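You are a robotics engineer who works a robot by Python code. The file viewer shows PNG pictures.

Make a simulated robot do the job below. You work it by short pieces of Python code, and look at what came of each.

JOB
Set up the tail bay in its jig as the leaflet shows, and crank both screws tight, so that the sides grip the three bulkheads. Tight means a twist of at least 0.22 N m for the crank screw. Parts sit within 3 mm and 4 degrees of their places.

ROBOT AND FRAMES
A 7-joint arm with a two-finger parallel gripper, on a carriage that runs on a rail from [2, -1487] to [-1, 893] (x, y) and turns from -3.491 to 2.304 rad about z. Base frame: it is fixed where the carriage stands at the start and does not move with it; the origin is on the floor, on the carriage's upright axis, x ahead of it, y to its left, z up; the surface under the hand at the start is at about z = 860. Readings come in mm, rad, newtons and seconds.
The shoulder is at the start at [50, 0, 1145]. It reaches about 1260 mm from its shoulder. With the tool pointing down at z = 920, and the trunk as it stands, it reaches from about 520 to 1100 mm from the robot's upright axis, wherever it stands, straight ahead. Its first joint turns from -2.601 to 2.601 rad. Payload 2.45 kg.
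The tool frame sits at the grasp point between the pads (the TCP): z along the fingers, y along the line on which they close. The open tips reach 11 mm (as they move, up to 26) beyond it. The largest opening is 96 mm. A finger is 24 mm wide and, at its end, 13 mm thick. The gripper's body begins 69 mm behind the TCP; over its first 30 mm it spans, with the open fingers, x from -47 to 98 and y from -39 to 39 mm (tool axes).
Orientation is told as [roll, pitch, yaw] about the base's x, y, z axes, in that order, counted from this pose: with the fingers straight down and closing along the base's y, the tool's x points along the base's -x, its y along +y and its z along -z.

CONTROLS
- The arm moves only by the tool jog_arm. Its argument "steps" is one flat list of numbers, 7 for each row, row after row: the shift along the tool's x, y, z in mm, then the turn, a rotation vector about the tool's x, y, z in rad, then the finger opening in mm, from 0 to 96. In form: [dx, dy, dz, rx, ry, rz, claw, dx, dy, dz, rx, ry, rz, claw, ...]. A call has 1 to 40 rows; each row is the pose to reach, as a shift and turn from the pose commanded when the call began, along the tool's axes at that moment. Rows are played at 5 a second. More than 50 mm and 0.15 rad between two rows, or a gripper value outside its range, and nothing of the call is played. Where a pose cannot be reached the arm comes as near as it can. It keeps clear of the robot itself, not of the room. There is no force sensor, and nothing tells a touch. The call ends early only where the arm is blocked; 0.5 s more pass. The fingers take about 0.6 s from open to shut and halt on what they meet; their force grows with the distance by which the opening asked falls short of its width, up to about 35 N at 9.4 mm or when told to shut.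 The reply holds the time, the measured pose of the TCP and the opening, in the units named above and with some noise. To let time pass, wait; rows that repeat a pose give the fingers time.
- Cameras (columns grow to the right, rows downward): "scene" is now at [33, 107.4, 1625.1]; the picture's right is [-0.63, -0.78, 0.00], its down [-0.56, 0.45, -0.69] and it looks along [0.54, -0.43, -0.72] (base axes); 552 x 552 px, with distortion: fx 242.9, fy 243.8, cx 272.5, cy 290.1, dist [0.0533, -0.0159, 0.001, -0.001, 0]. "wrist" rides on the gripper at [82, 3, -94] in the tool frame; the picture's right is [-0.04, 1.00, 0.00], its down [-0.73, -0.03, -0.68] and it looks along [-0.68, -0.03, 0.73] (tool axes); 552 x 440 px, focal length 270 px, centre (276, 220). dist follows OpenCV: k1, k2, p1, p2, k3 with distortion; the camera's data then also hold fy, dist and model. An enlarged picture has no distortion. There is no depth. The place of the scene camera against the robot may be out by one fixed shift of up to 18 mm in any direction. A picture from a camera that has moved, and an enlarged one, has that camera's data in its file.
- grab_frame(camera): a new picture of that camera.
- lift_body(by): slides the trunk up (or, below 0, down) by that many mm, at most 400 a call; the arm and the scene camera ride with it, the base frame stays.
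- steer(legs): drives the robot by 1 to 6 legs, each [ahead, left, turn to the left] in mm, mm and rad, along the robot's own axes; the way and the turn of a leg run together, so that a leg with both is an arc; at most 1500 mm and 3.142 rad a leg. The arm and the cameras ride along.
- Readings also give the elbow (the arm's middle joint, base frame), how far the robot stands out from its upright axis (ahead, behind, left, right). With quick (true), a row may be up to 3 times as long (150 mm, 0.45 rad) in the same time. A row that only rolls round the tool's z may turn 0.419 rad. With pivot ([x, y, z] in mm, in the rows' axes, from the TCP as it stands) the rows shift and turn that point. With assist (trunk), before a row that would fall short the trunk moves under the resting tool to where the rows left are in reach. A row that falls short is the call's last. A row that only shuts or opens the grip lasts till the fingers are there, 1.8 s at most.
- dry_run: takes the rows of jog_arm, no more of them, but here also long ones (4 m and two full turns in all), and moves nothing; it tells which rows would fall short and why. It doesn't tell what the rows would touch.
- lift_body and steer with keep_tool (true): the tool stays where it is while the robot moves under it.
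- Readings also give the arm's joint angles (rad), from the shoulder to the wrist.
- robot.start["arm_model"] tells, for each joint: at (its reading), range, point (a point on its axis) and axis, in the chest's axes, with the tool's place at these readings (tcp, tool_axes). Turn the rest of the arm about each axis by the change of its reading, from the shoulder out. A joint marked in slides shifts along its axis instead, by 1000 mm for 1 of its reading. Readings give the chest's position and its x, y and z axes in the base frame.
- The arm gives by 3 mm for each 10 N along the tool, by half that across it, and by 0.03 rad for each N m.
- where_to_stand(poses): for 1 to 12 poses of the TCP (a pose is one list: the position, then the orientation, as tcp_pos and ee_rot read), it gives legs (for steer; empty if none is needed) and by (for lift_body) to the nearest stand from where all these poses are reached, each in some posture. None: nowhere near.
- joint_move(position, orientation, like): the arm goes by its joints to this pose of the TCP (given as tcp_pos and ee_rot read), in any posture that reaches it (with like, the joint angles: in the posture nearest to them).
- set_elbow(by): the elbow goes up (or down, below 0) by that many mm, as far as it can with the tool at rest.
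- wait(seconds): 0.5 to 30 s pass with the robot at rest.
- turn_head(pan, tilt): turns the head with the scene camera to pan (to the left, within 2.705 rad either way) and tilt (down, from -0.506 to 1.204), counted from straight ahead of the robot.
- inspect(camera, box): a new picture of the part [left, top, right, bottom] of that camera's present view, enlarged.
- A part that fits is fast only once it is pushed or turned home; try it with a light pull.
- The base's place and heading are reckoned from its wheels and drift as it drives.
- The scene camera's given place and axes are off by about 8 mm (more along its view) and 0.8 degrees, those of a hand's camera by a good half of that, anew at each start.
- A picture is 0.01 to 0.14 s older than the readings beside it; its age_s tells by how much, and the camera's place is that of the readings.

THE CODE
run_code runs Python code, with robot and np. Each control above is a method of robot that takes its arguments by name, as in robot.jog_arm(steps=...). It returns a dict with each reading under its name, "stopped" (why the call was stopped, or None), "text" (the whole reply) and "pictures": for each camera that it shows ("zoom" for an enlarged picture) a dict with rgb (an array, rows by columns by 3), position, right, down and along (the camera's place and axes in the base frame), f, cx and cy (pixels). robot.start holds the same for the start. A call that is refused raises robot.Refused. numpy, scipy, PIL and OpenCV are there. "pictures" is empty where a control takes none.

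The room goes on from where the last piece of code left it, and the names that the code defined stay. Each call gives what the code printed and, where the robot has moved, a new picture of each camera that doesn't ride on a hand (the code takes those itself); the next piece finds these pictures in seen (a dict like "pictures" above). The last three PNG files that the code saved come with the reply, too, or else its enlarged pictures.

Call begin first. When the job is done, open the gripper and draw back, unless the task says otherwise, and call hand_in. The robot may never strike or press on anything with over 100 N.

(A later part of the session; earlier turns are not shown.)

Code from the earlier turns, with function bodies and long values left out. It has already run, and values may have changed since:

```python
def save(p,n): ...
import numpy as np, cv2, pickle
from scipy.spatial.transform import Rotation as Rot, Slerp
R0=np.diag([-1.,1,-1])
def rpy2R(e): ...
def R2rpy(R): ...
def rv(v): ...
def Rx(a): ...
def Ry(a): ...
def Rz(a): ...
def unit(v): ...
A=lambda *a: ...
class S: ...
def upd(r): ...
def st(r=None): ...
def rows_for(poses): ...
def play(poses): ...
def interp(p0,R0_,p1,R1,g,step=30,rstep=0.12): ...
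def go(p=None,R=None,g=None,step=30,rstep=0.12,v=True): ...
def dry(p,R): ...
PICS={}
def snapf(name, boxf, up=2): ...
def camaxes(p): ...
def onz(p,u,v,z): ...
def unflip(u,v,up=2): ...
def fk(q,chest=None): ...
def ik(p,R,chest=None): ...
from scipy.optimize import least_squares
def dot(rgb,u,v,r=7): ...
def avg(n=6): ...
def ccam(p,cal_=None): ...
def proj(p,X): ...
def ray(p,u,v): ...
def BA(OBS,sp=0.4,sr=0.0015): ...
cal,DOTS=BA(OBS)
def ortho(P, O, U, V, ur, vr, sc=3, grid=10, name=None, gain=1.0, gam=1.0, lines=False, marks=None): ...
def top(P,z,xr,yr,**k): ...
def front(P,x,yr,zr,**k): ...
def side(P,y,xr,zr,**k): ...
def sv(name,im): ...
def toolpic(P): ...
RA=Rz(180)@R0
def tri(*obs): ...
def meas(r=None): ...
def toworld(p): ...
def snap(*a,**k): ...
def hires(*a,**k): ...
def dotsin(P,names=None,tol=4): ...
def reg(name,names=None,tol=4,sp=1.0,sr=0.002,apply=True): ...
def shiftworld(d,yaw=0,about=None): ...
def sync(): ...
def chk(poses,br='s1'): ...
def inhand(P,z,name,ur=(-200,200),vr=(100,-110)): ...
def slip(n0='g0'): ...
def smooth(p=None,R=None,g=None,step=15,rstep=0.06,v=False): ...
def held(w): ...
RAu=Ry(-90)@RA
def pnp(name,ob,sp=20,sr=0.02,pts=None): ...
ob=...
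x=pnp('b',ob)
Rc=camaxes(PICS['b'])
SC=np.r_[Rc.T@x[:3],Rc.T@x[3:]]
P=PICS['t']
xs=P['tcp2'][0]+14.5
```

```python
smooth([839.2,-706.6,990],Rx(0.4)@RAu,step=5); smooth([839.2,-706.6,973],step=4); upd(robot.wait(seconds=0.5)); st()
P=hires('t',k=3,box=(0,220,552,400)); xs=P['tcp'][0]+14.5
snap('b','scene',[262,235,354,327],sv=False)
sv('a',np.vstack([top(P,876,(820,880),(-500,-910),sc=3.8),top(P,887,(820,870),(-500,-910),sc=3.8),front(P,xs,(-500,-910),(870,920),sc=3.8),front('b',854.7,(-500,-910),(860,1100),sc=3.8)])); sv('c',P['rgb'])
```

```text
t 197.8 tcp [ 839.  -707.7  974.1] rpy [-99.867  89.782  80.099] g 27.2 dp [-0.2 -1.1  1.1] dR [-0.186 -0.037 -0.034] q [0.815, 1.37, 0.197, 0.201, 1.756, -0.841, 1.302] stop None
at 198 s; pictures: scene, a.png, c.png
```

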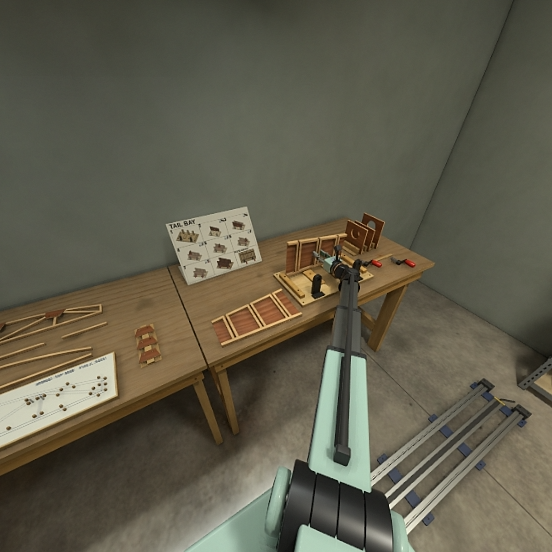

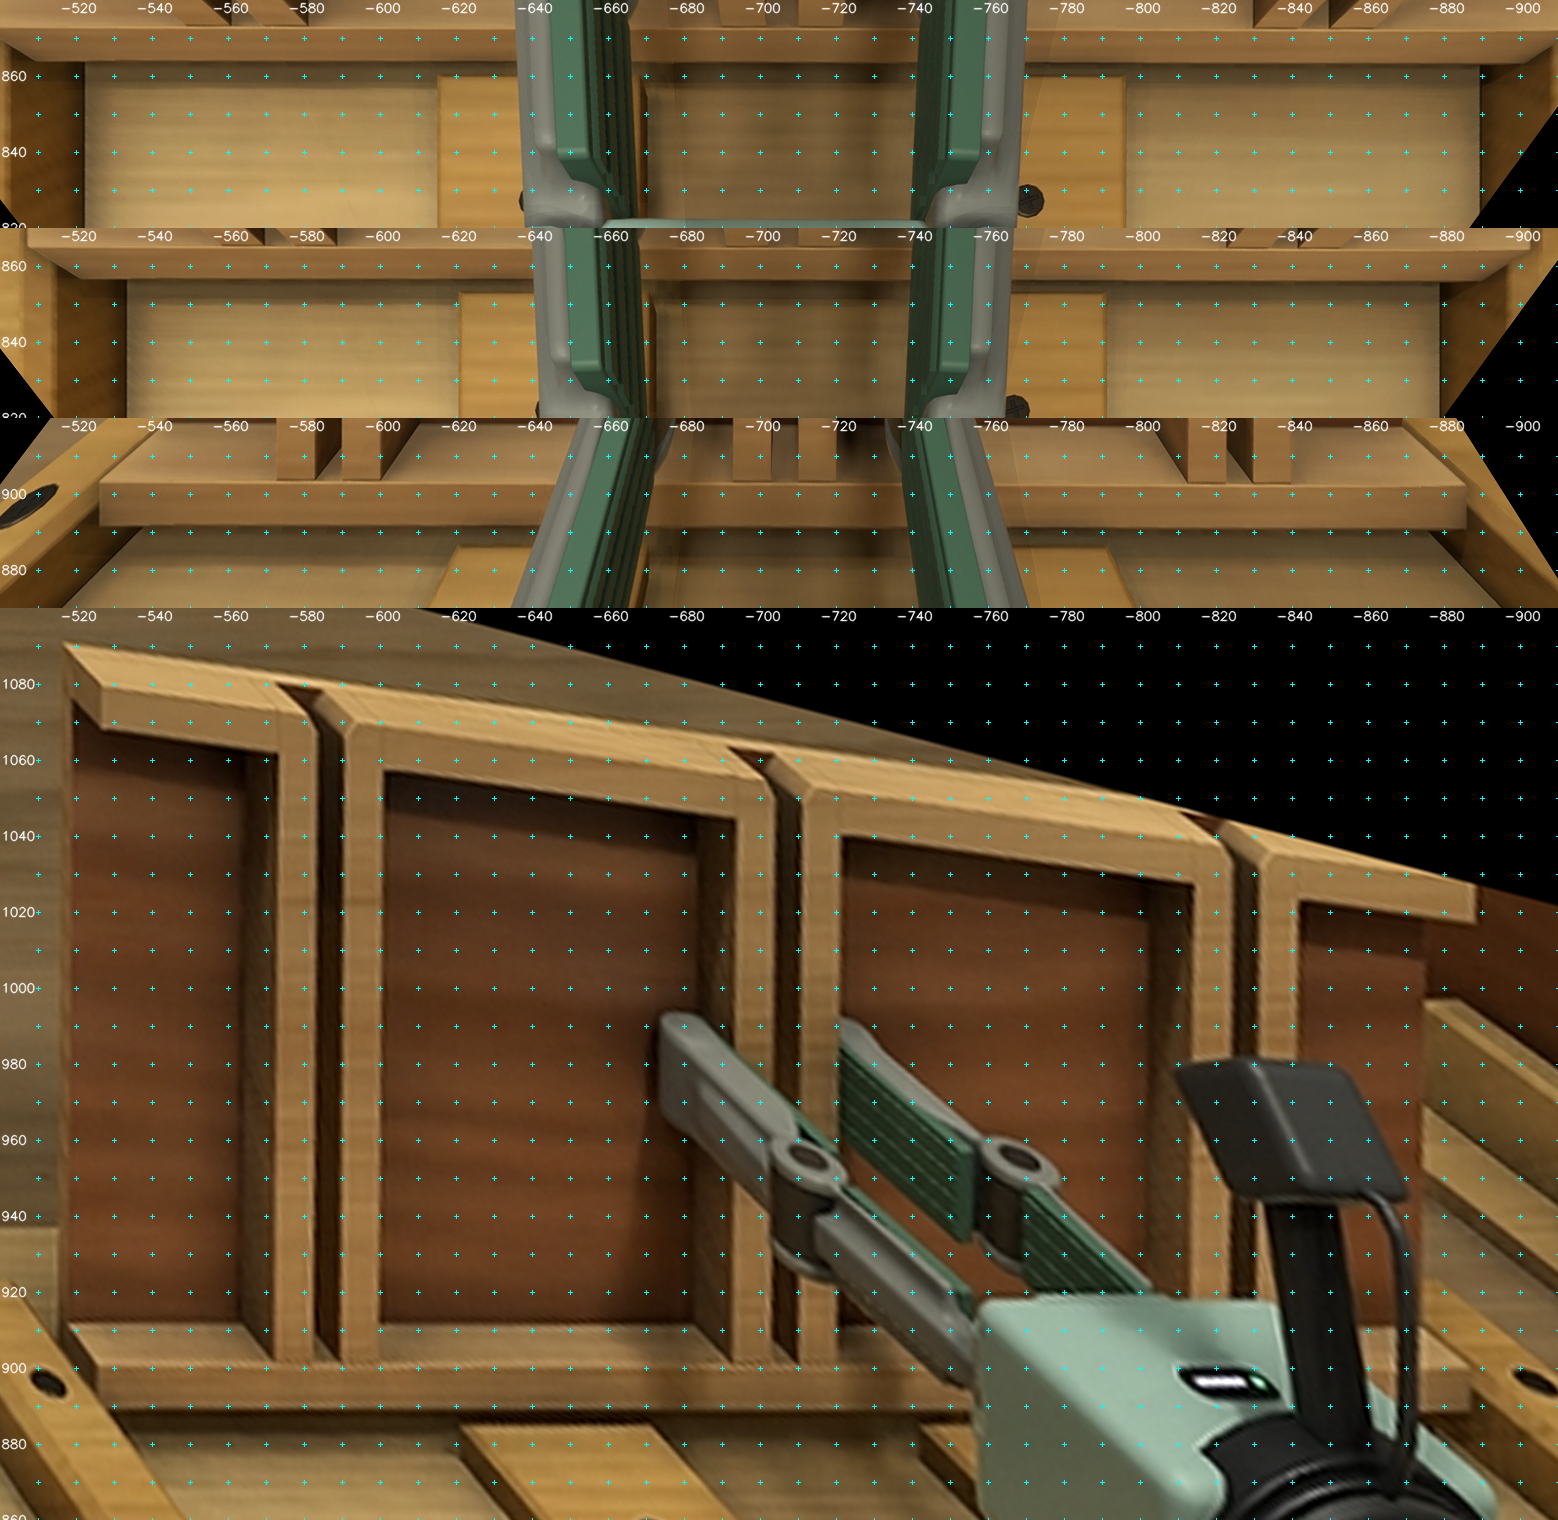

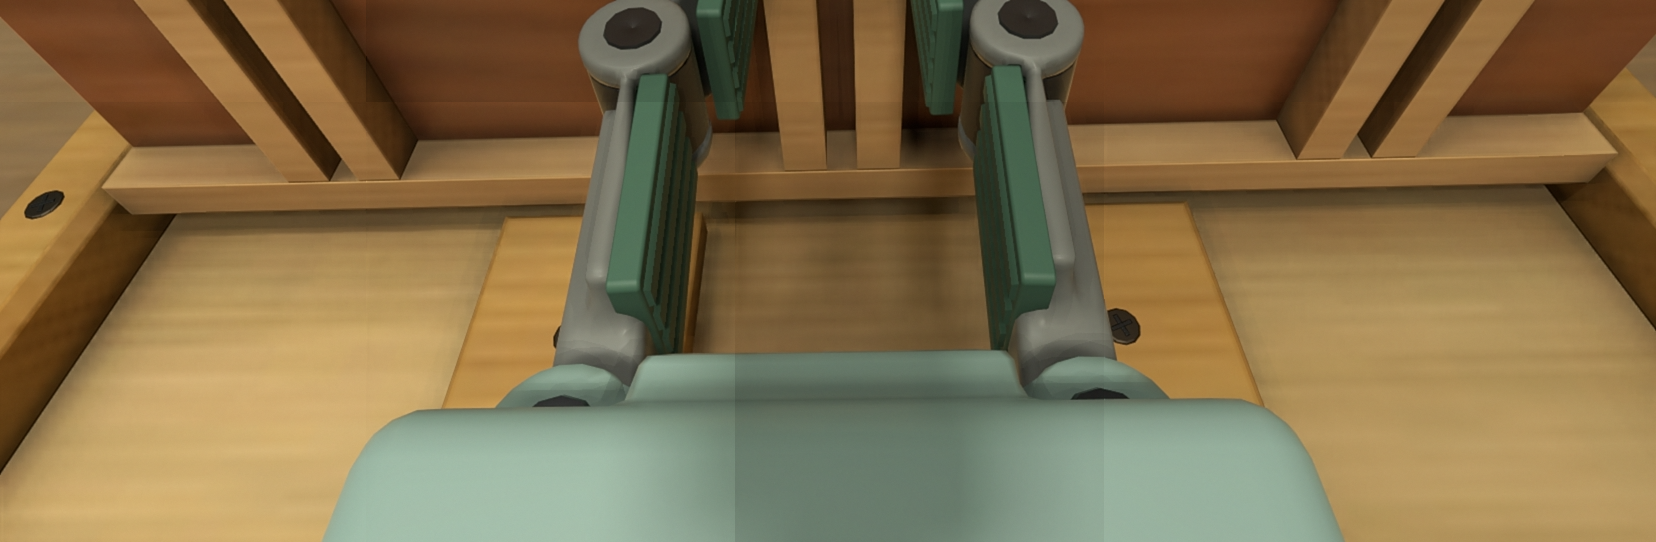

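```python
smooth([839.5,-706.4,959.6],step=3); upd(robot.wait(seconds=0.5)); st()
P=hires('t',k=3,box=(0,220,552,400)); xs=P['tcp'][0]+14.5
snap('b','scene',[262,235,354,327],sv=False)
sv('a',front('b',854.7,(-500,-910),(860,1100),sc=3.8)); sv('c',P['rgb'])
```

```text
t 199.8 tcp [ 839.1 -706.6  960.7] rpy [170.054  89.84  -10.084] g 27.2 dp [-0.4 -0.2  1.1] dR [-0.428 -0.157 -0.138] q [0.815, 1.354, 0.199, 0.201, 1.772, -0.843, 1.278] stop None
at 200 s; pictures: scene, a.png, c.png
```

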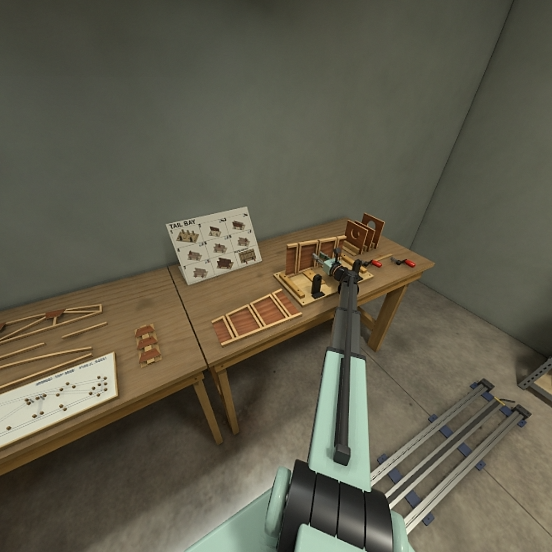

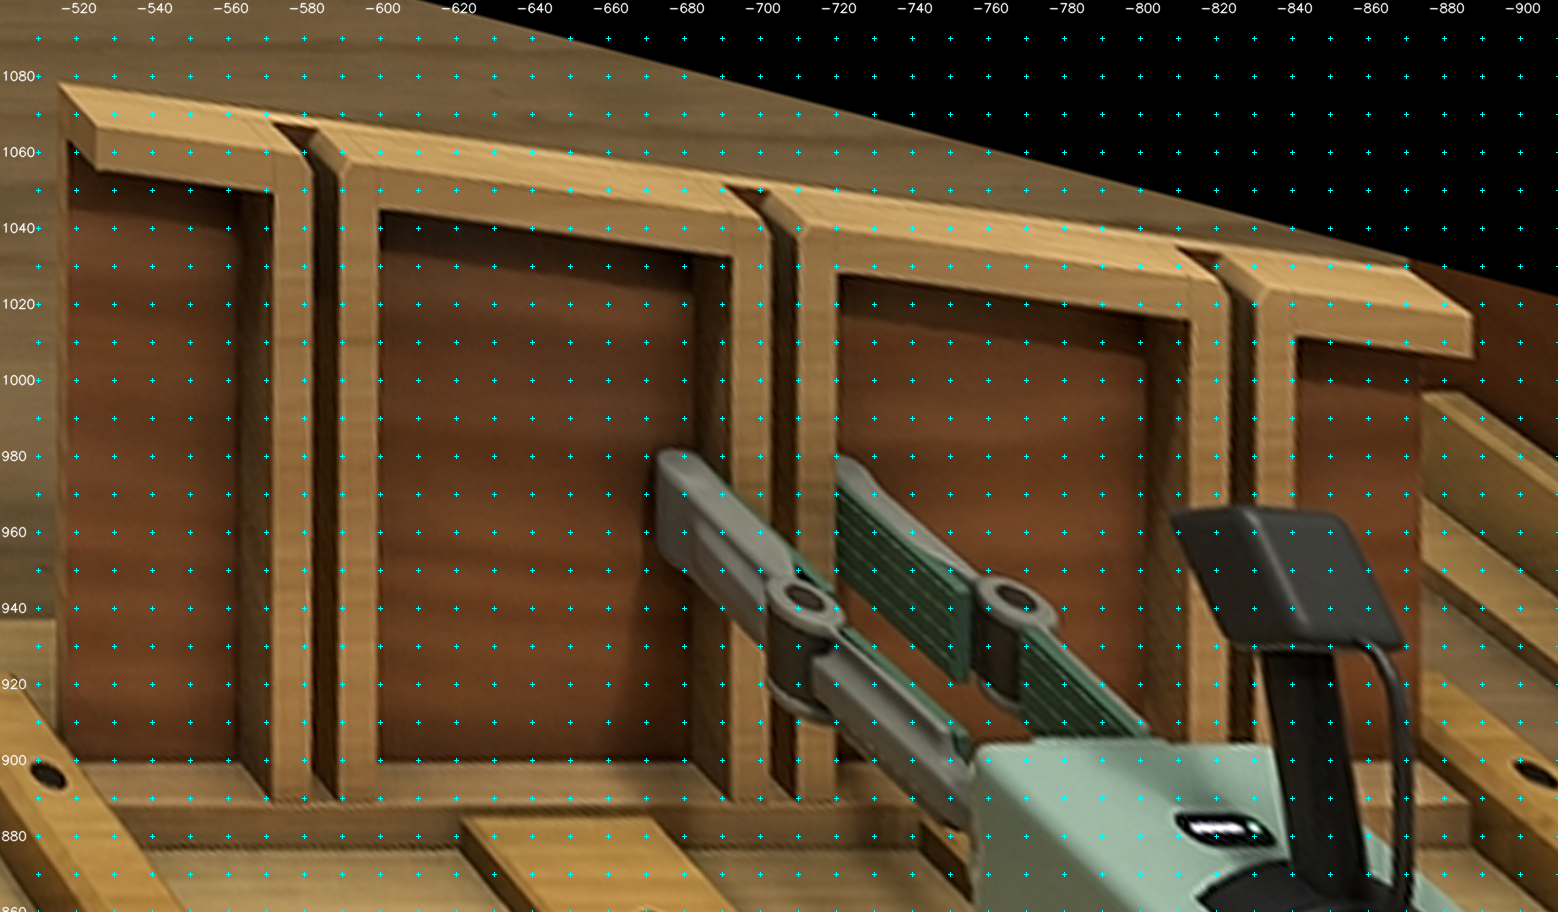

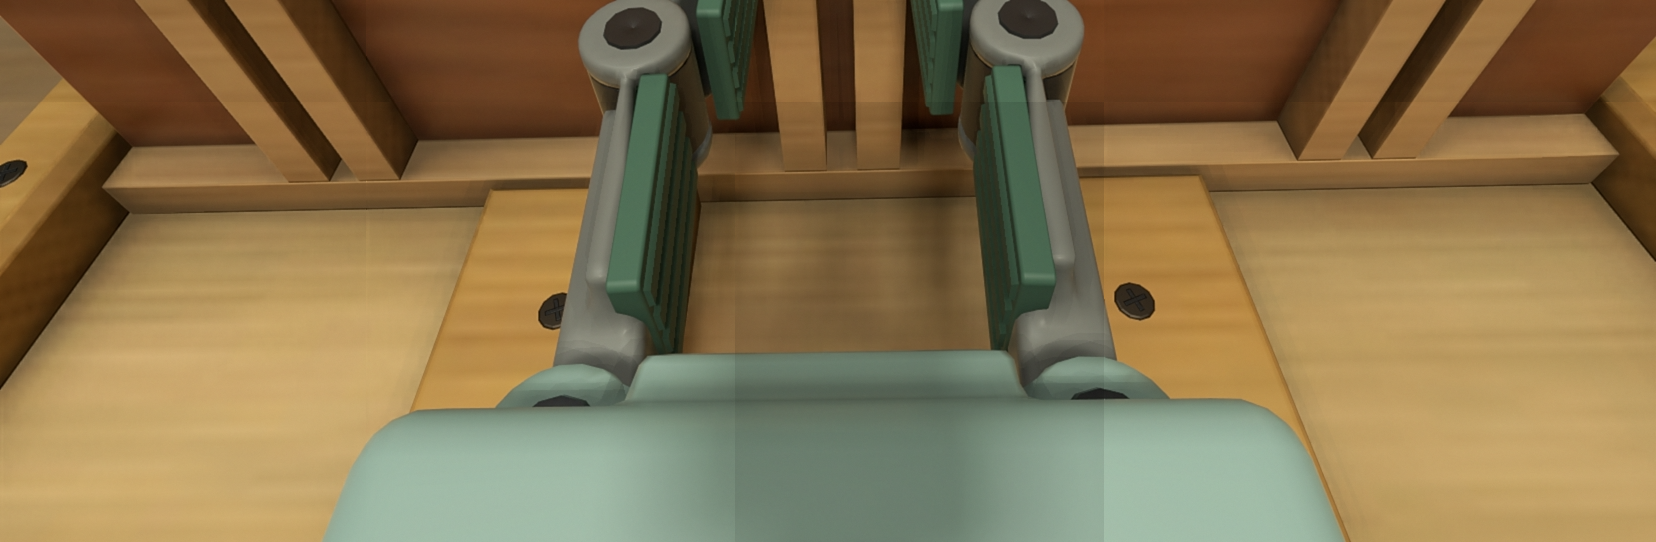

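```python
smooth([840.8,-706.4,959.6],step=2); go(g=24,v=False); go(g=32,v=False); go(g=46,v=False); upd(robot.wait(seconds=0.5))
smooth([790,-706.4,965],step=10); smooth([780,-706,1080],step=25); upd(robot.wait(seconds=0.5)); st()
P=hires('t',k=2); reg('t'); P=PICS['t']
snap('b','scene',[262,225,362,325],sv=False)
sv('a',np.vstack([front(P,855.2,(-500,-910),(860,1100),sc=3)[:,:],front('b',855.2,(-500,-910),(860,1100),sc=3)]))
```

```text
t 207.7 tcp [ 778.5 -705.8 1079.6] rpy [-146.505   89.782   33.575] g 45.8 dp [-1.5  0.2 -0.4] dR [-0.28  -0.182  0.08 ] q [0.869, 1.489, 0.169, 0.173, 1.642, -0.88, 1.464] stop None
reg t ['PLF', 'SLF', 'SLN', 'SRF', 'SRN'] d [-0.283  0.511 -0.874] [ 0.018  0.053 -0.029] res 0.03 | tool vs cmd [-0.361 -0.166  0.352] [-0.286 -0.163  0.039]
at 208 s; pictures: scene, a.png
```

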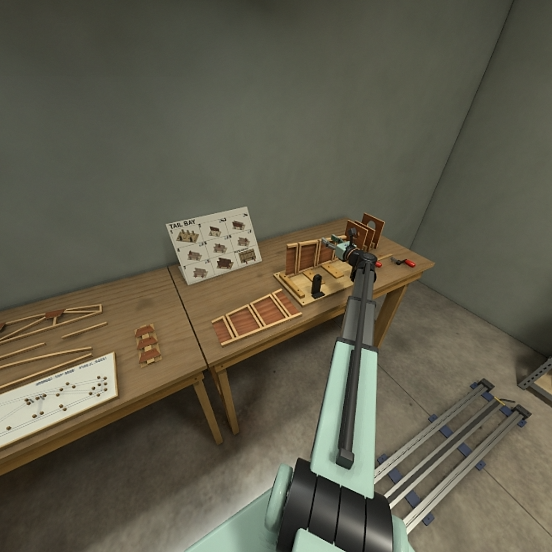

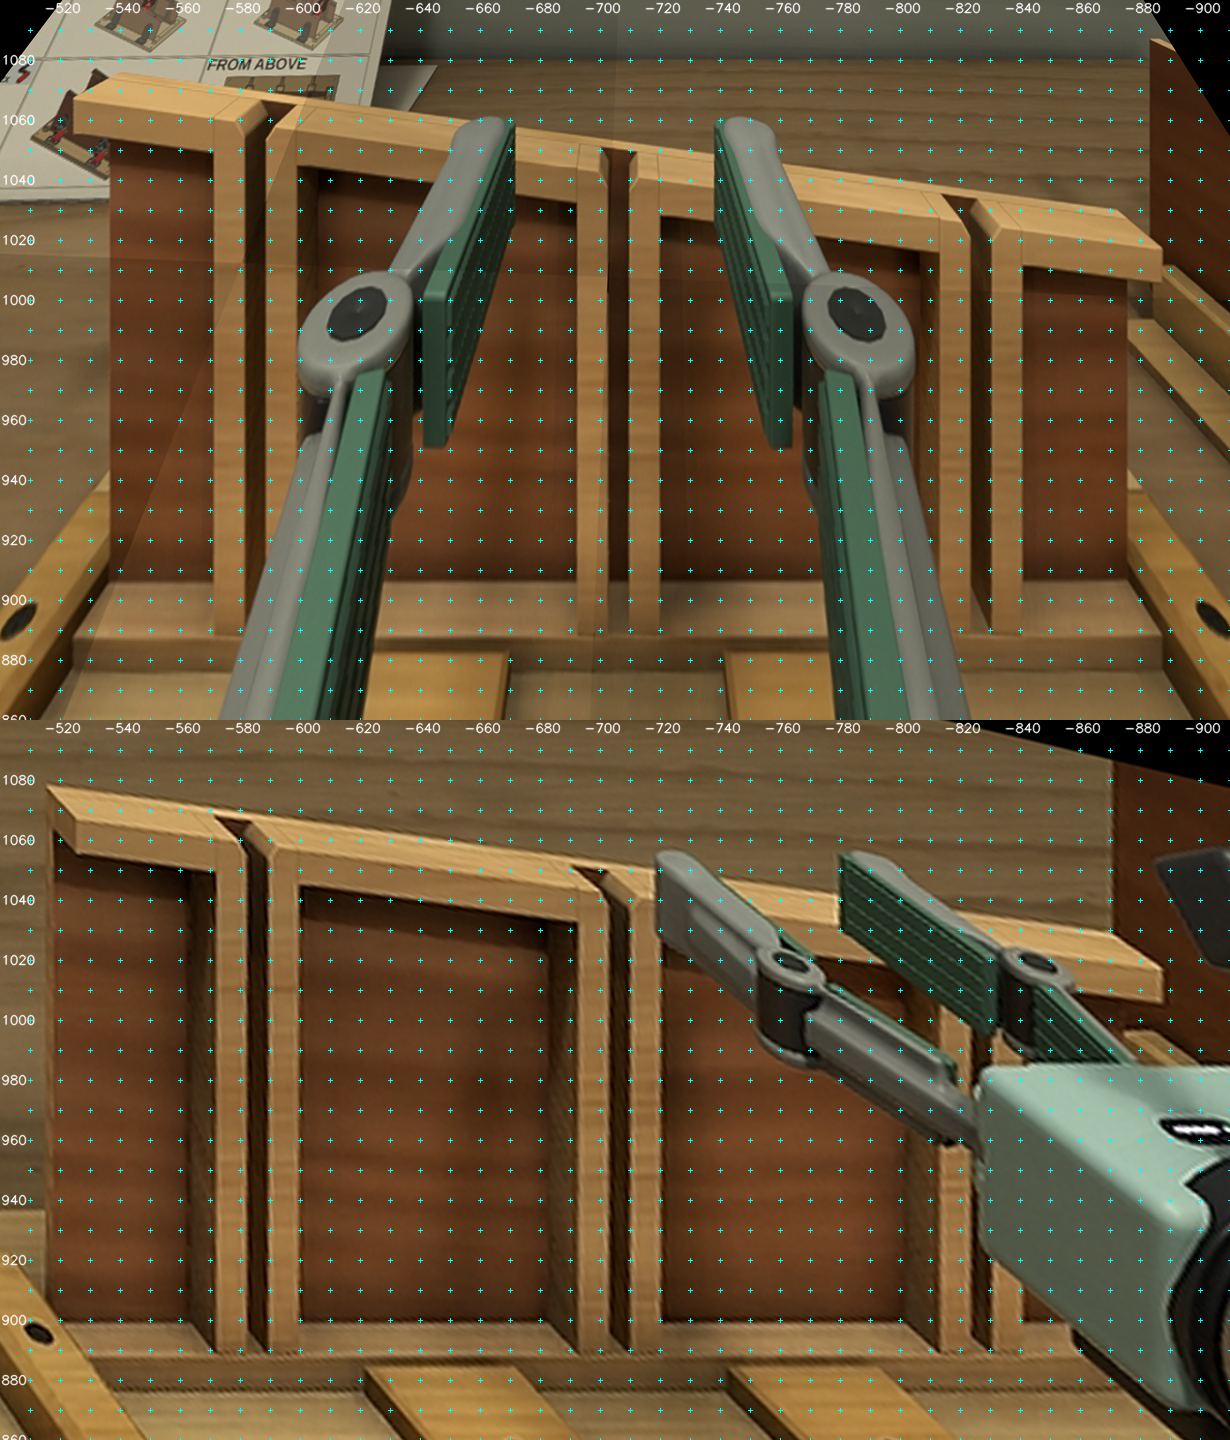

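```python
smooth([740,-600,1120],step=35); smooth([720,-450,1110],RA,step=35,rstep=0.13)
RG=Rz(-181.9)@R0
smooth([706,-280,1000],RG,g=48,step=35); smooth([706,-280,930],step=20); upd(robot.wait(seconds=0.5)); st()
P=hires('t',k=2); inhand(P,55.3,'a'); top(P,860,(540,700),(-100,-460),sc=3.8,name='b')
```

```text
t 217.7 tcp [ 706.9 -278.6  931.4] rpy [  0.115   0.229 178.19 ] g 47.7 dp [0.9 1.4 1.4] dR [-0.122 -0.225  0.09 ] q [0.272, 1.574, 0.11, 0.112, 0.0, -1.571, 2.896] stop None
at 218 s; pictures: scene, a.png, b.png
```

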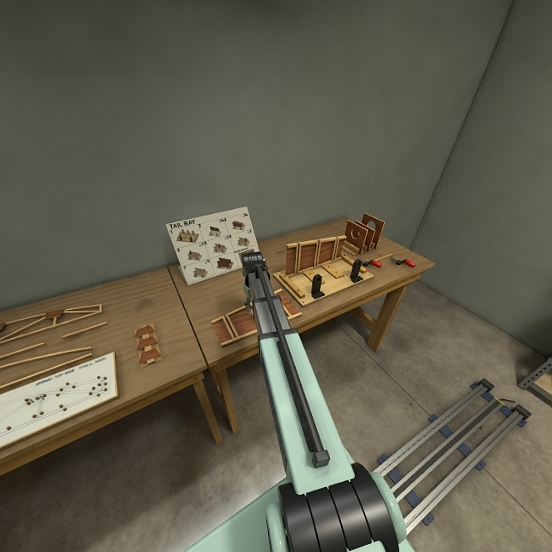

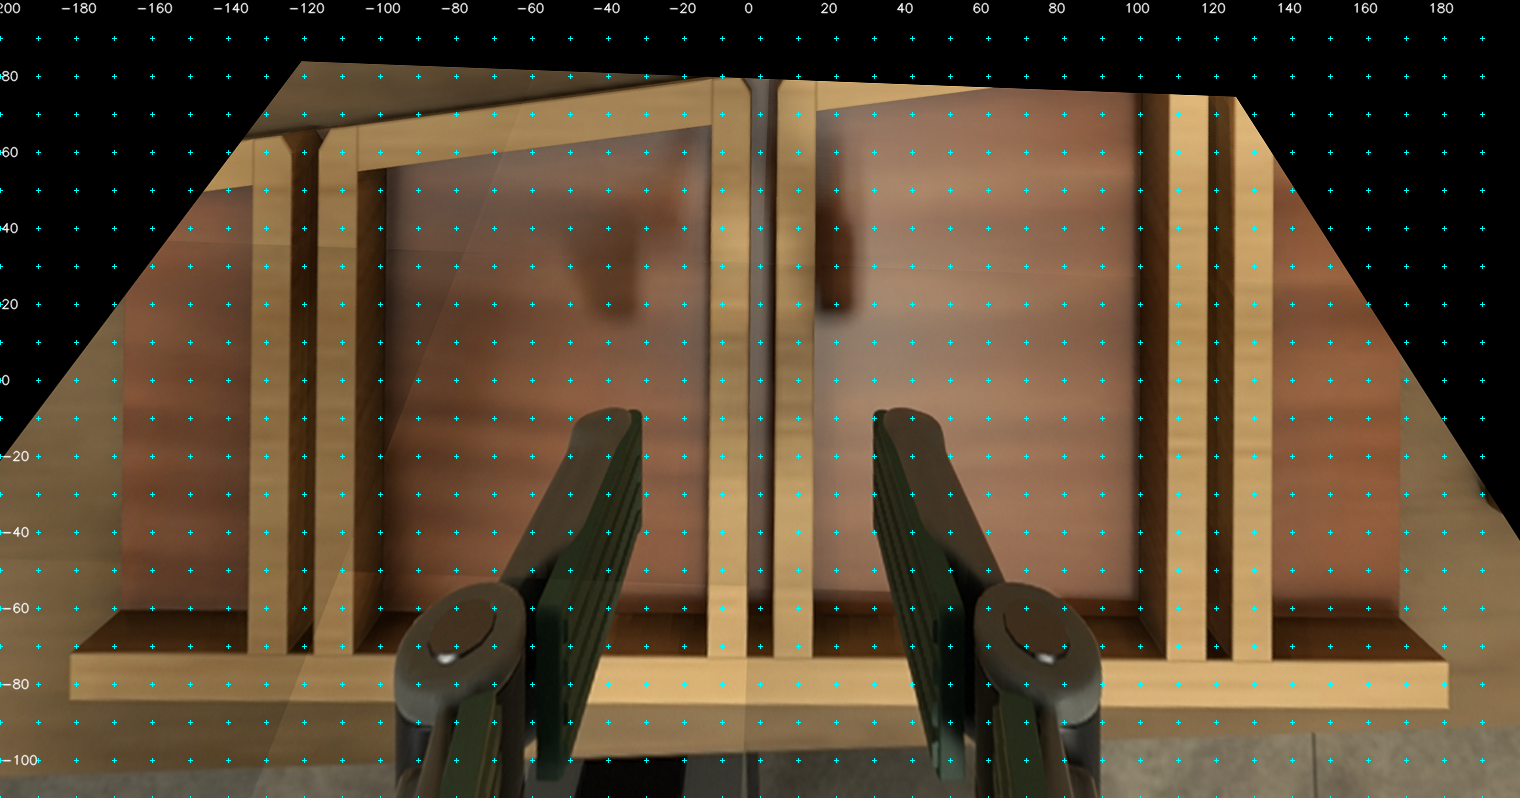

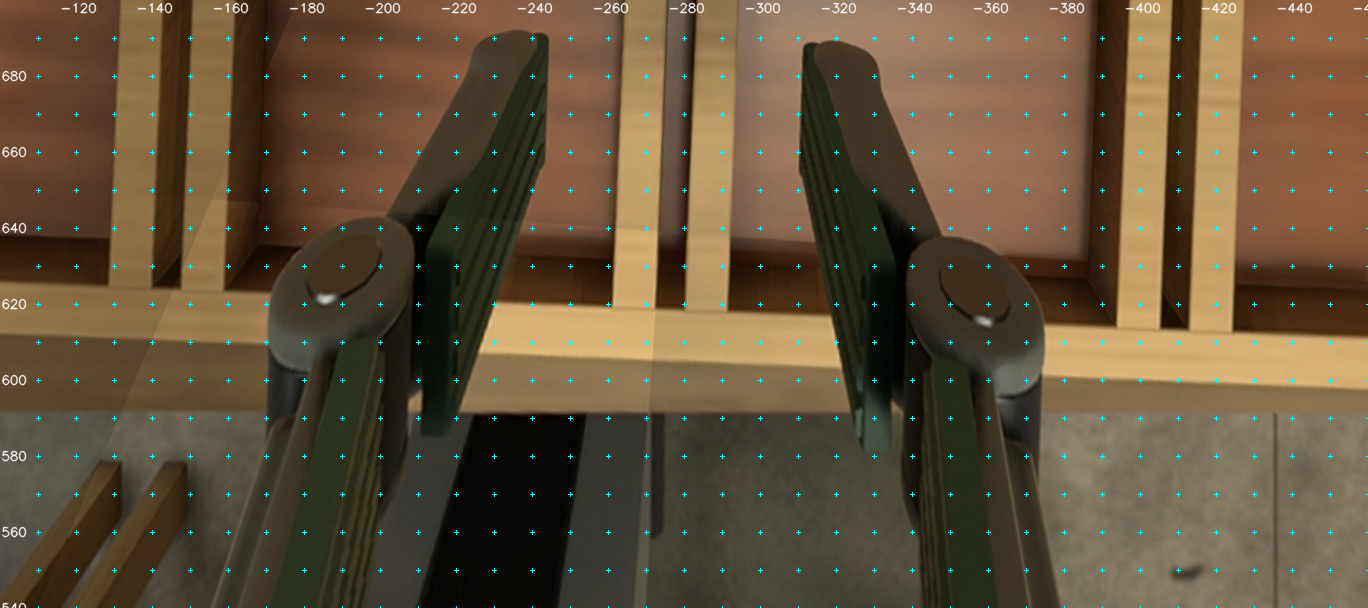

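```python
RG=Rz(-182.2)@R0
go([705,-280,900],RG,g=40,step=15,v=False); go([705,-280,890],step=4)
go(g=30,v=False); go(g=0,v=False); upd(robot.wait(seconds=0.8)); st(); snap('g0',sv=False)
smooth([705,-280,905],step=5); slip(); held(27)
smooth([790,-255,905],step=15); slip(); held(27)
smooth(None,Rz(-90)@R0,rstep=0.09); slip(); held(27)
smooth(None,R0,rstep=0.09); slip(); held(27); st()
chk([([548,-285,868],Ry(-90)@Rz(90)@R0),([548,-285,868],Ry(-90)@Rz(-90)@R0)])
```

```text
t 219.9 tcp [ 706.1 -278.8  890.7] rpy [  0.115   0.286 177.789] g 39.8 dp [1.1 1.2 0.7] dR [-0.126 -0.282 -0.011] q [0.272, 1.515, 0.11, 0.113, 0.0, -1.511, 2.904] stop None
t 221.8 tcp [ 706.  -278.5  891.2] rpy [  0.      0.172 177.789] g 27.2 dp [1.  1.5 1.2] dR [-0.007 -0.172 -0.011] q [0.272, 1.515, 0.11, 0.113, 0.0, -1.513, 2.902] stop None
t 223.2 g 27.2 slip [ 0.03  0.11 -0.03 -0.02 -0.01  0.02 -0.05  0.02  0.08  0.01]
t 225.3 g 27.2 slip [ 0.02 -1.91 -0.02  0.03  0.02 -0.09 -0.09 -0.1  -0.02 -0.16]
t 230.9 g 27.2 slip [ 0.03  6.07 -0.12  0.36 -0.82 -0.17 -0.83 -1.08 -3.29  0.33]
t 236.5 g 27.2 slip [-0.81 -8.95 -0.1   0.21 -0.43 -0.07 -1.16  0.09 -5.42  0.75]
t 236.5 tcp [ 791.9 -255.4  905.4] rpy [0.115 0.    0.057] g 27.2 dp [ 1.9 -0.4  0.4] dR [0.115 0.    0.057] q [0.211, 1.539, 0.148, 0.15, 0.002, -1.541, -0.216] stop None
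[ 548 -285  868] 0.603 0.89 439 [ 2.311 -0.876  2.182]
[ 548 -285  868] 0.603 0.89 439 [ 2.311 -0.876 -0.96 ]
at 237 s; pictures: scene
```

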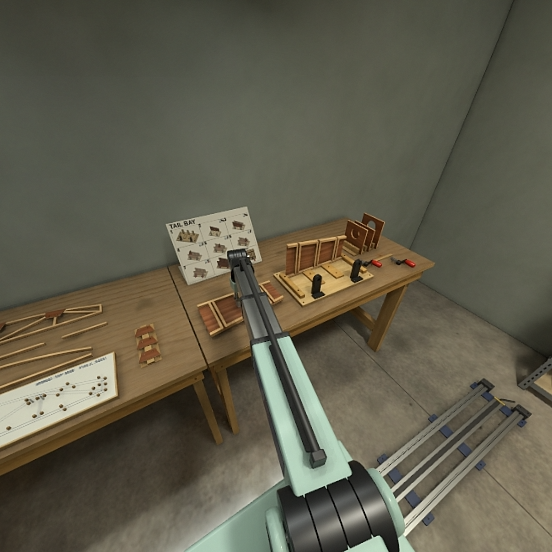

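```python
smooth([625,-280,900],step=14); held(27); smooth([625,-280,889.5],step=3); st()
go(g=24,v=False); go(g=32,v=False); go(g=46,v=False); upd(robot.wait(seconds=0.5)); smooth([625,-280,935],step=12); upd(robot.wait(seconds=0.5))
P=hires('t',k=2); top(P,875.3,(530,730),(-80,-480),sc=3.8,name='a')
smooth([625,-280,1000],step=25); snap('b','scene',[190,270,310,390])
```

```text
t 241.9 tcp [ 625.8 -280.4  890.7] rpy [0.    0.057 0.057] g 27.2 dp [ 0.8 -0.4  1.2] dR [-0.     0.057  0.057] q [0.311, 1.508, 0.073, 0.075, 0.0, -1.51, -0.316] stop None
at 248 s; pictures: scene, a.png, b.png
```

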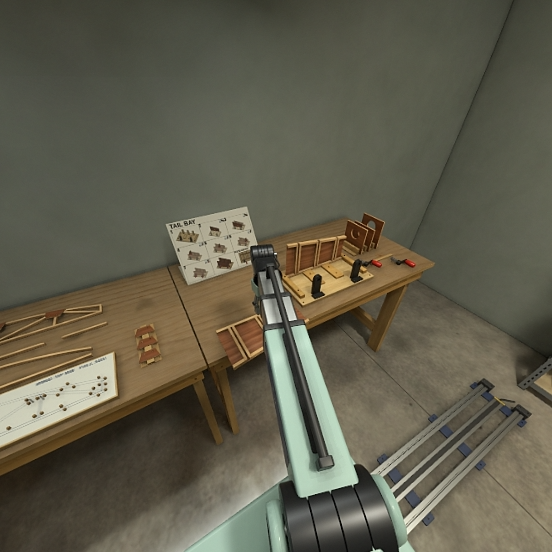

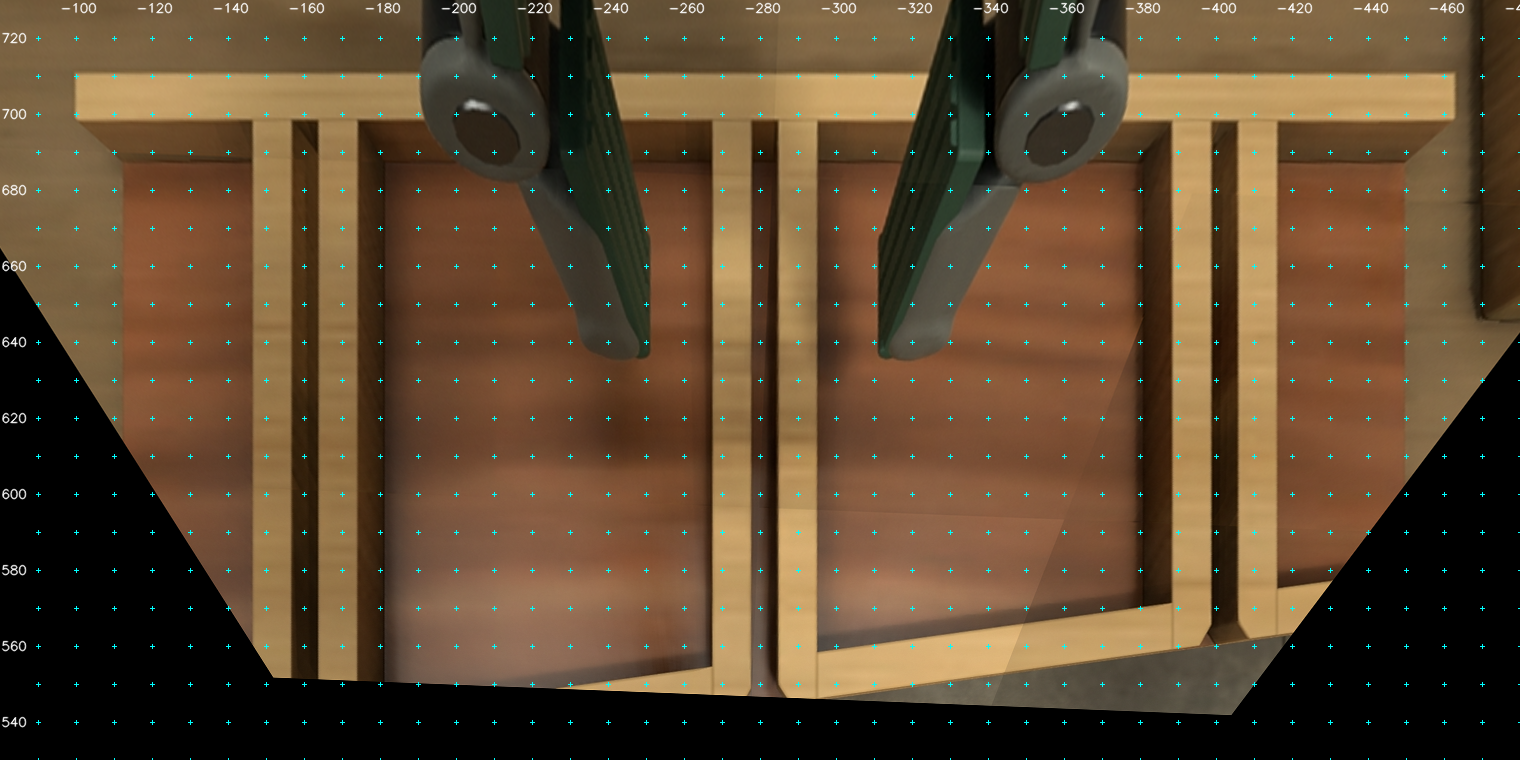

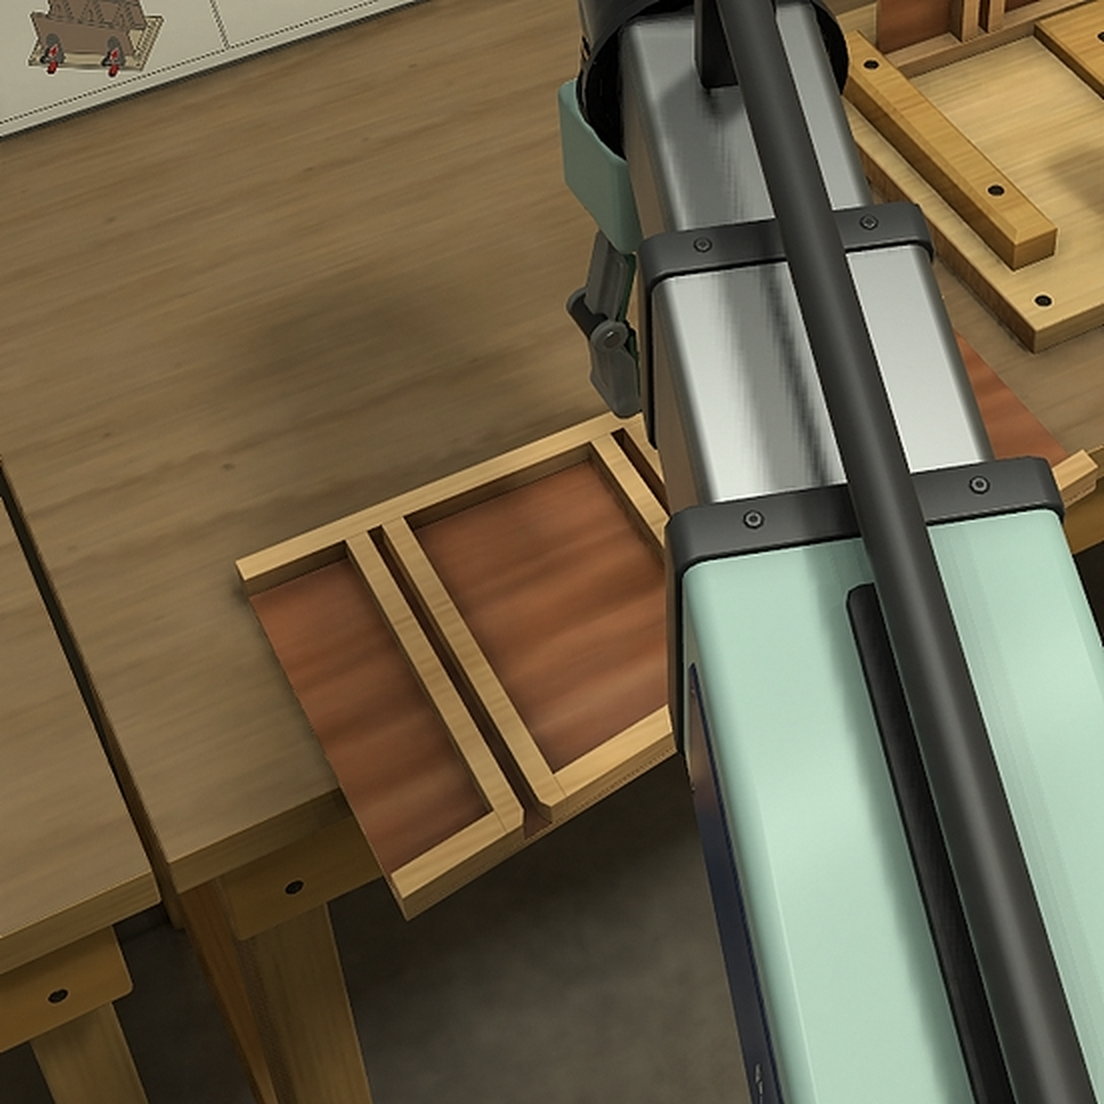

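```python
smooth([625,-350,1050],step=25)
r=upd(robot.steer(legs=[[0,130,0]])); sync(); print(r['chest position'],S.p)
RP=Ry(-90)@Rz(-90)@R0
chk([([600,-279,1040],Rz(-90)@R0),([560,-279,1020],Ry(-45)@Rz(-90)@R0),([540,-290,980],RP),([495,-279,900],RP),([495,-279,867.5],RP),([553.7,-279,867.5],RP),([600,-279,1100],Rz(-90)@R0),([730,-706,1090],Rz(-90)@R0)])
smooth([600,-279,1040],Rz(-90)@R0,g=50,step=30,rstep=0.13); smooth([540,-300,960],RP,step=30,rstep=0.12); st()
dry([495,-279,867.5],RP)
```

```text
[0.7, 36.6, 1145.3] [ 626.1 -219.9 1048.9]
[ 600 -279 1040] 0.522 1.745 643 [ 0.    -1.745  1.049]
[ 560 -279 1020] 0.726 1.629 477 [ 0.567 -1.062  0.71 ]
[ 540 -290  980] 0.876 1.2 457 [ 1.864 -0.931 -0.468]
[ 495 -279  900] 0.946 1.008 460 [ 1.938 -1.053 -0.66 ]
[ 495. -279.  868.] 0.946 0.951 478 [ 1.967 -1.075 -0.721]
[ 554. -279.  868.] 0.834 0.993 509 [ 2.03  -0.973 -0.721]
[ 600 -279 1100] 0.522 1.835 656 [ 0.    -1.835  1.049]
[ 730 -706 1090] 0.83 1.73 1019 [ 0.    -1.73   0.741]
!! t: 259.0
tcp_pos: [560.2, -294.1, 989.5]
ee_rot: [1.017, 0.001, -1.567]
gripper_width: 49.9
joint angles: [0.789, 1.48, 0.003, 0.005, 0.913, -0.878, 0.387]
elbow: [307.1, -224.9, 1109.9]
out of reach, approached as far as the arm can: row 13 (row 13: joint 3, 4 at its end (1 is at the shoulder); short by 7.0 mm and 0.105 rad)
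joints allow a turn about the tool's z of: [2.618, -3.316]
trunk travel left (down, up): [-650.0, 60.0]
robot x, y, heading: [2.9, 36.7, -0.007]
stands out: [603.0, 267.0, 1066.0, 1735.0]
chest position: [0.7, 36.8, 1145.3]
chest axes: [[1.0, -0.0051, 0.0], [0.0051, 1.0, 0.0], [0.0, 0.0, 1.0]]
head pan, tilt: [-0.499, 0.721]
Traceback (most recent call last):
  File "code40", line 6, in <module>
    smooth([600,-279,1040],Rz(-90)@R0,g=50,step=30,rstep=0.13); smooth([540,-300,960],RP,step=30,rstep=0.12); st()
                                                                ~~~~~~^^^^^^^^^^^^^^^^^^^^^^^^^^^^^^^^^^^^^^
  File "code32", line 7, in smooth
    play([(S.p+(p-S.p)*k,S.R@rv(w*k),g) for k in s])
    ~~~~^^^^^^^^^^^^^^^^^^^^^^^^^^^^^^^^^^^^^^^^^^^^
  File "code3", line 43, in play
    print('!!',r['text']); S.p,S.R=meas(r); raise RuntimeError('stopped')
                                            ^^^^^^^^^^^^^^^^^^^^^^^^^^^^^
RuntimeError: stopped
at 259 s; pictures: scene
```

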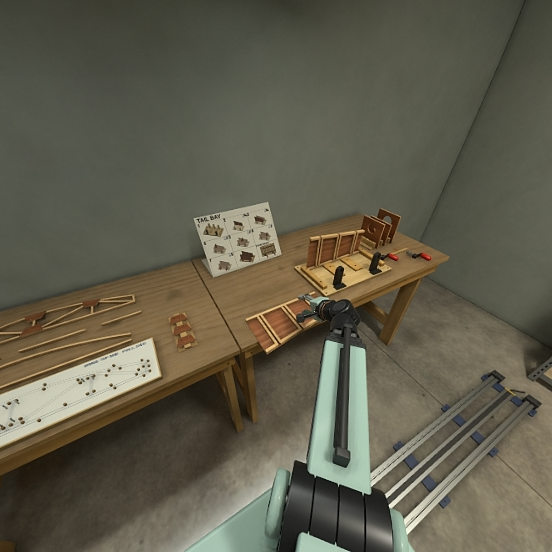

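```python
def pathq(poses):
    q=np.array(S.last['joint angles'])[4:]; out=[]
    for p,R,g in poses:
        k=ik(S.Rw.T@(p-S.tw),S.Rw.T@R)
        c=[q+((k[b]-q+np.pi)%(2*np.pi)-np.pi) for b in('s1','s2')]
        n=min(c,key=lambda c:np.abs(c-q).sum()); jump=np.abs(n-q).max(); q=n
        bad=[]
        if not 466<=k['L']<=1048: bad.append('L')
        if not 0.68<k['q2']<2.39: bad.append('q2')
        if abs(q[0])>2.83: bad.append('q5')
        if abs(q[1])>1.99: bad.append('q6')
        if abs(q[2])>2.985: bad.append('q7')
        if jump>0.5: bad.append('jump')
        out.append((p,k['L'],q,bad))
    return out
_play=play
def play(poses):
    b=[o for o in pathq(poses) if o[3]]
    if b and not S.force:
        print('refused by own check',b[0],b[-1]); raise RuntimeError('path')
    return _play(poses)
S.force=True; sync(); smooth([565,-380,990],step=30); S.force=False
smooth([540,-385,960],RP,step=30,rstep=0.1); smooth([495,-385,920],step=25); smooth([495,-350,867.5],step=25); smooth([500,-279,867.5],step=25); upd(robot.wait(seconds=0.5)); st()
P=hires('t',k=2); sv('a',P['rgb']); snap('b','scene',[240,280,360,400])
```

```text
t 267.4 tcp [ 501.  -279.2  866.2] rpy [ 89.954   0.172 -90.069] g 49.9 dp [ 1.  -0.2 -1.3] dR [ 0.172  0.046 -0.069] q [0.927, 0.955, 0.01, 0.012, 1.977, -1.061, -0.721] stop None
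at 267 s; pictures: scene, a.png, b.png
```

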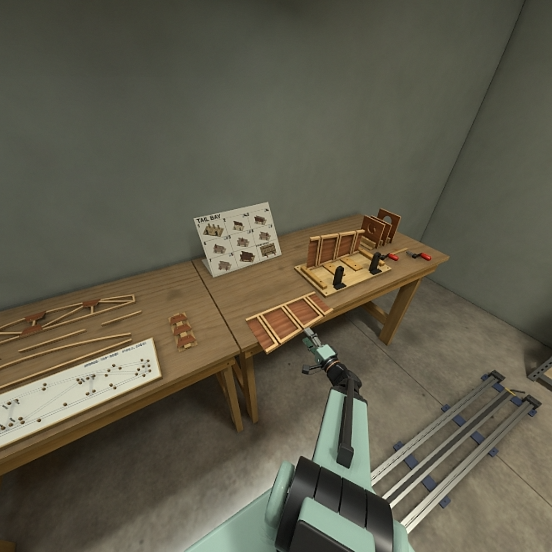

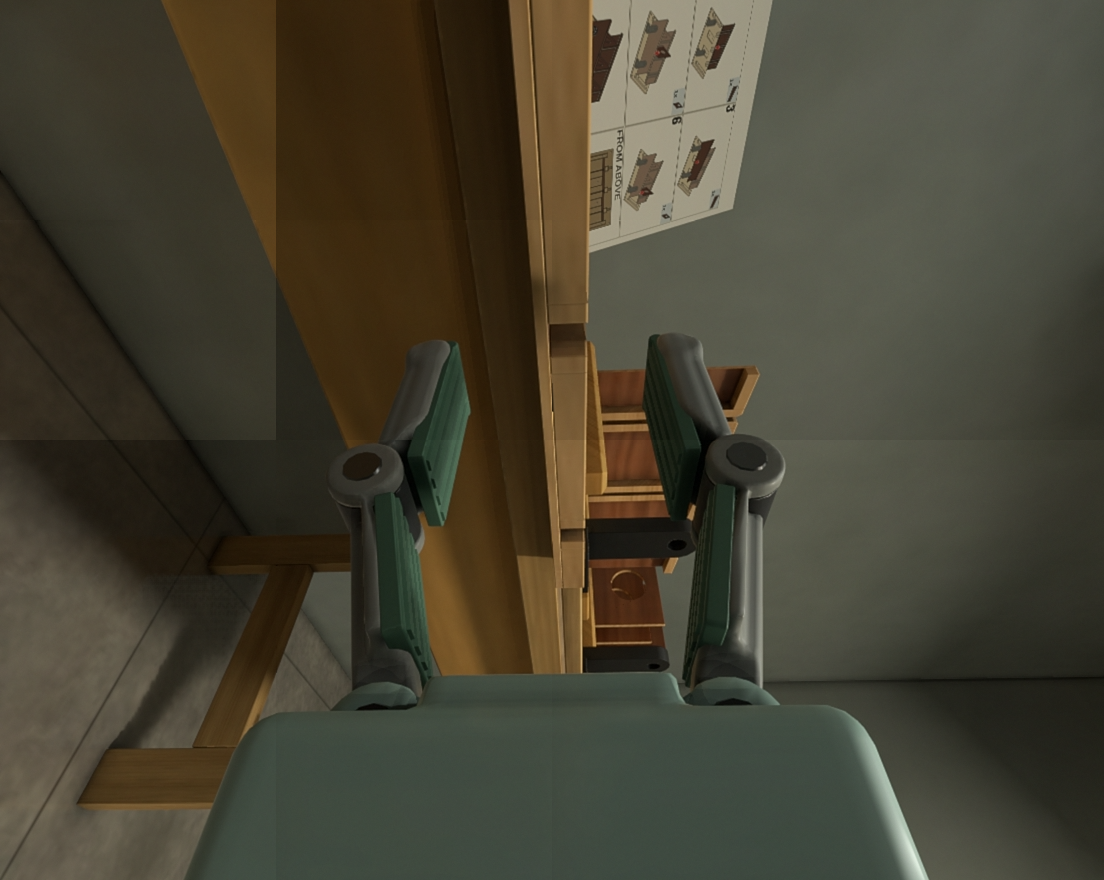

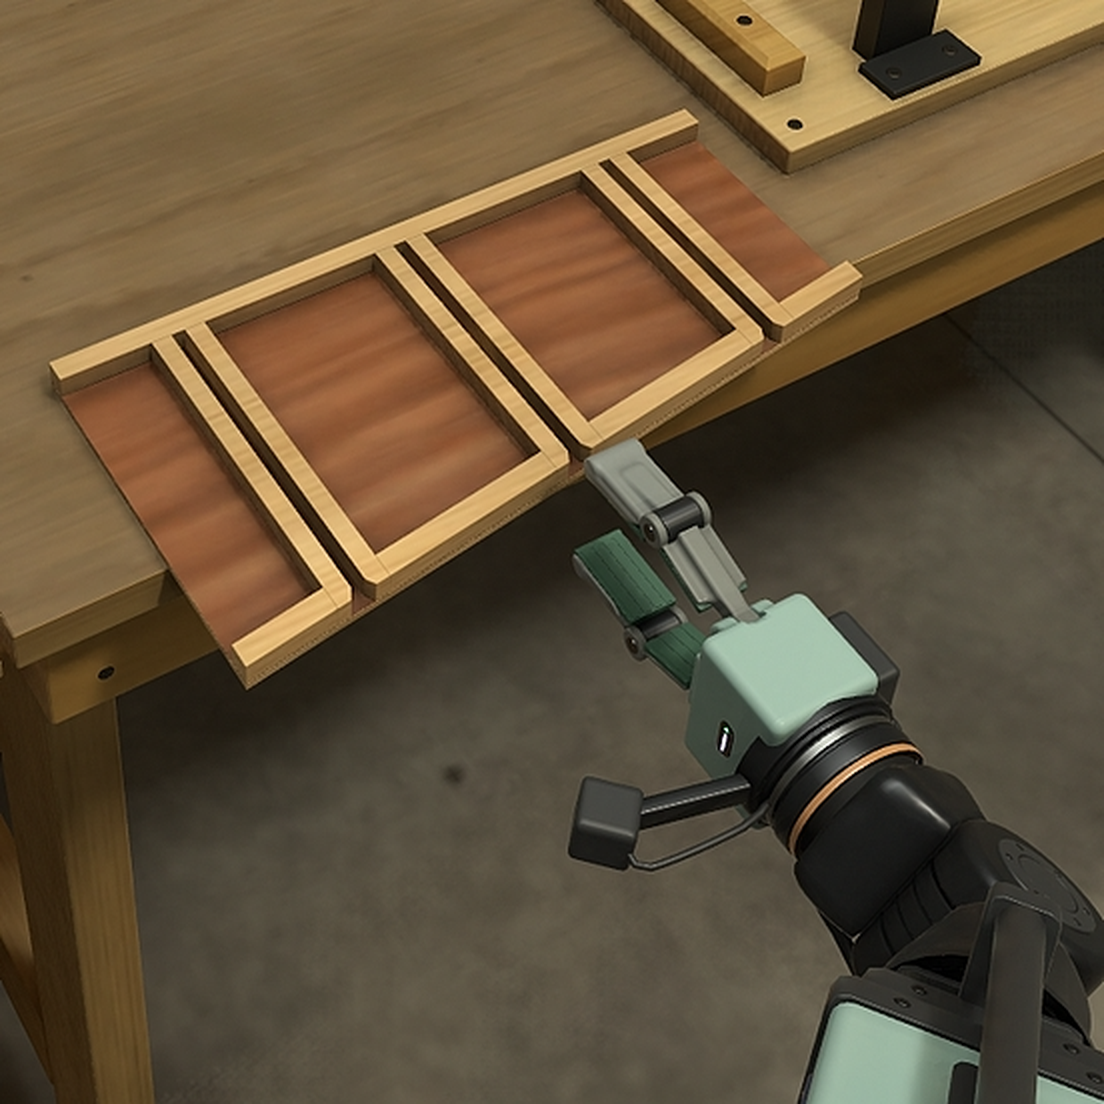

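```python
ortho(toolpic(PICS['t']),(0,0,44),(0,1,0),unit((1,0,-0.138)),(-40,40),(80,-140),sc=5,grid=5,name='a')
```

```text
at 267 s; pictures: a.png
```

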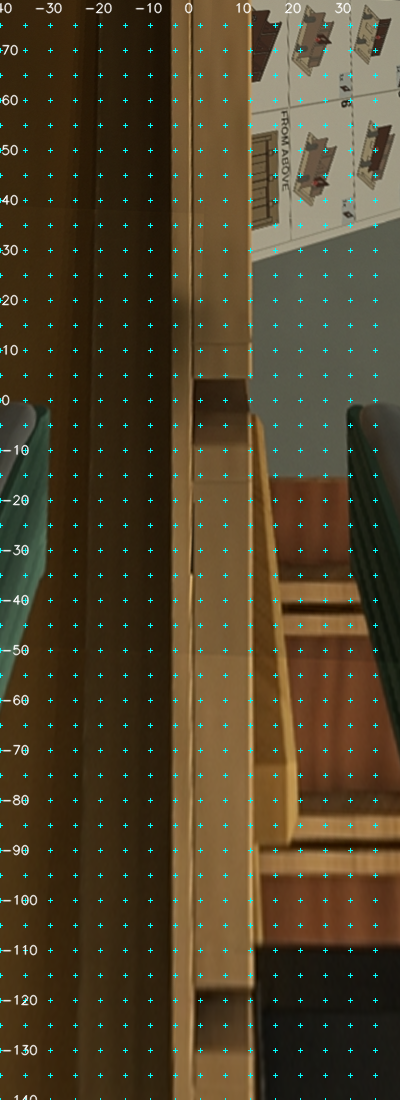

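```python
smooth([505,-280,869.7],g=36,step=10); smooth([552.5,-280,869.7],step=10); st()
go(g=20,v=False); go(g=0,v=False); upd(robot.wait(seconds=0.8)); st(); hires('gb0',k=2)
smooth([556,-280,885],step=5); upd(robot.wait(seconds=1)); st(); P=hires('gb1',k=2)
sv('a',PICS['gb0']['rgb']//2+P['rgb']//2); snap('b','scene',[240,280,360,400])
```

```text
t 270.1 tcp [ 553.2 -280.8  867.6] rpy [ 89.954   0.172 -90.069] g 36.0 dp [ 0.7 -0.8 -2.1] dR [ 0.172  0.046 -0.069] q [0.831, 0.997, 0.024, 0.026, 2.03, -0.97, -0.717] stop None
t 272.3 tcp [ 553.2 -280.9  867.8] rpy [ 89.954   0.172 -90.069] g 15.8 dp [ 0.7 -0.9 -1.9] dR [ 0.172  0.046 -0.069] q [0.831, 0.997, 0.024, 0.026, 2.03, -0.97, -0.717] stop None
t 275.0 tcp [ 556.3 -279.9  882.8] rpy [ 89.725   0.115 -90.184] g 15.8 dp [ 0.3  0.1 -2.2] dR [ 0.115  0.275 -0.183] q [0.824, 1.026, 0.021, 0.023, 2.012, -0.949, -0.686] stop None
at 275 s; pictures: scene, a.png, b.png
```

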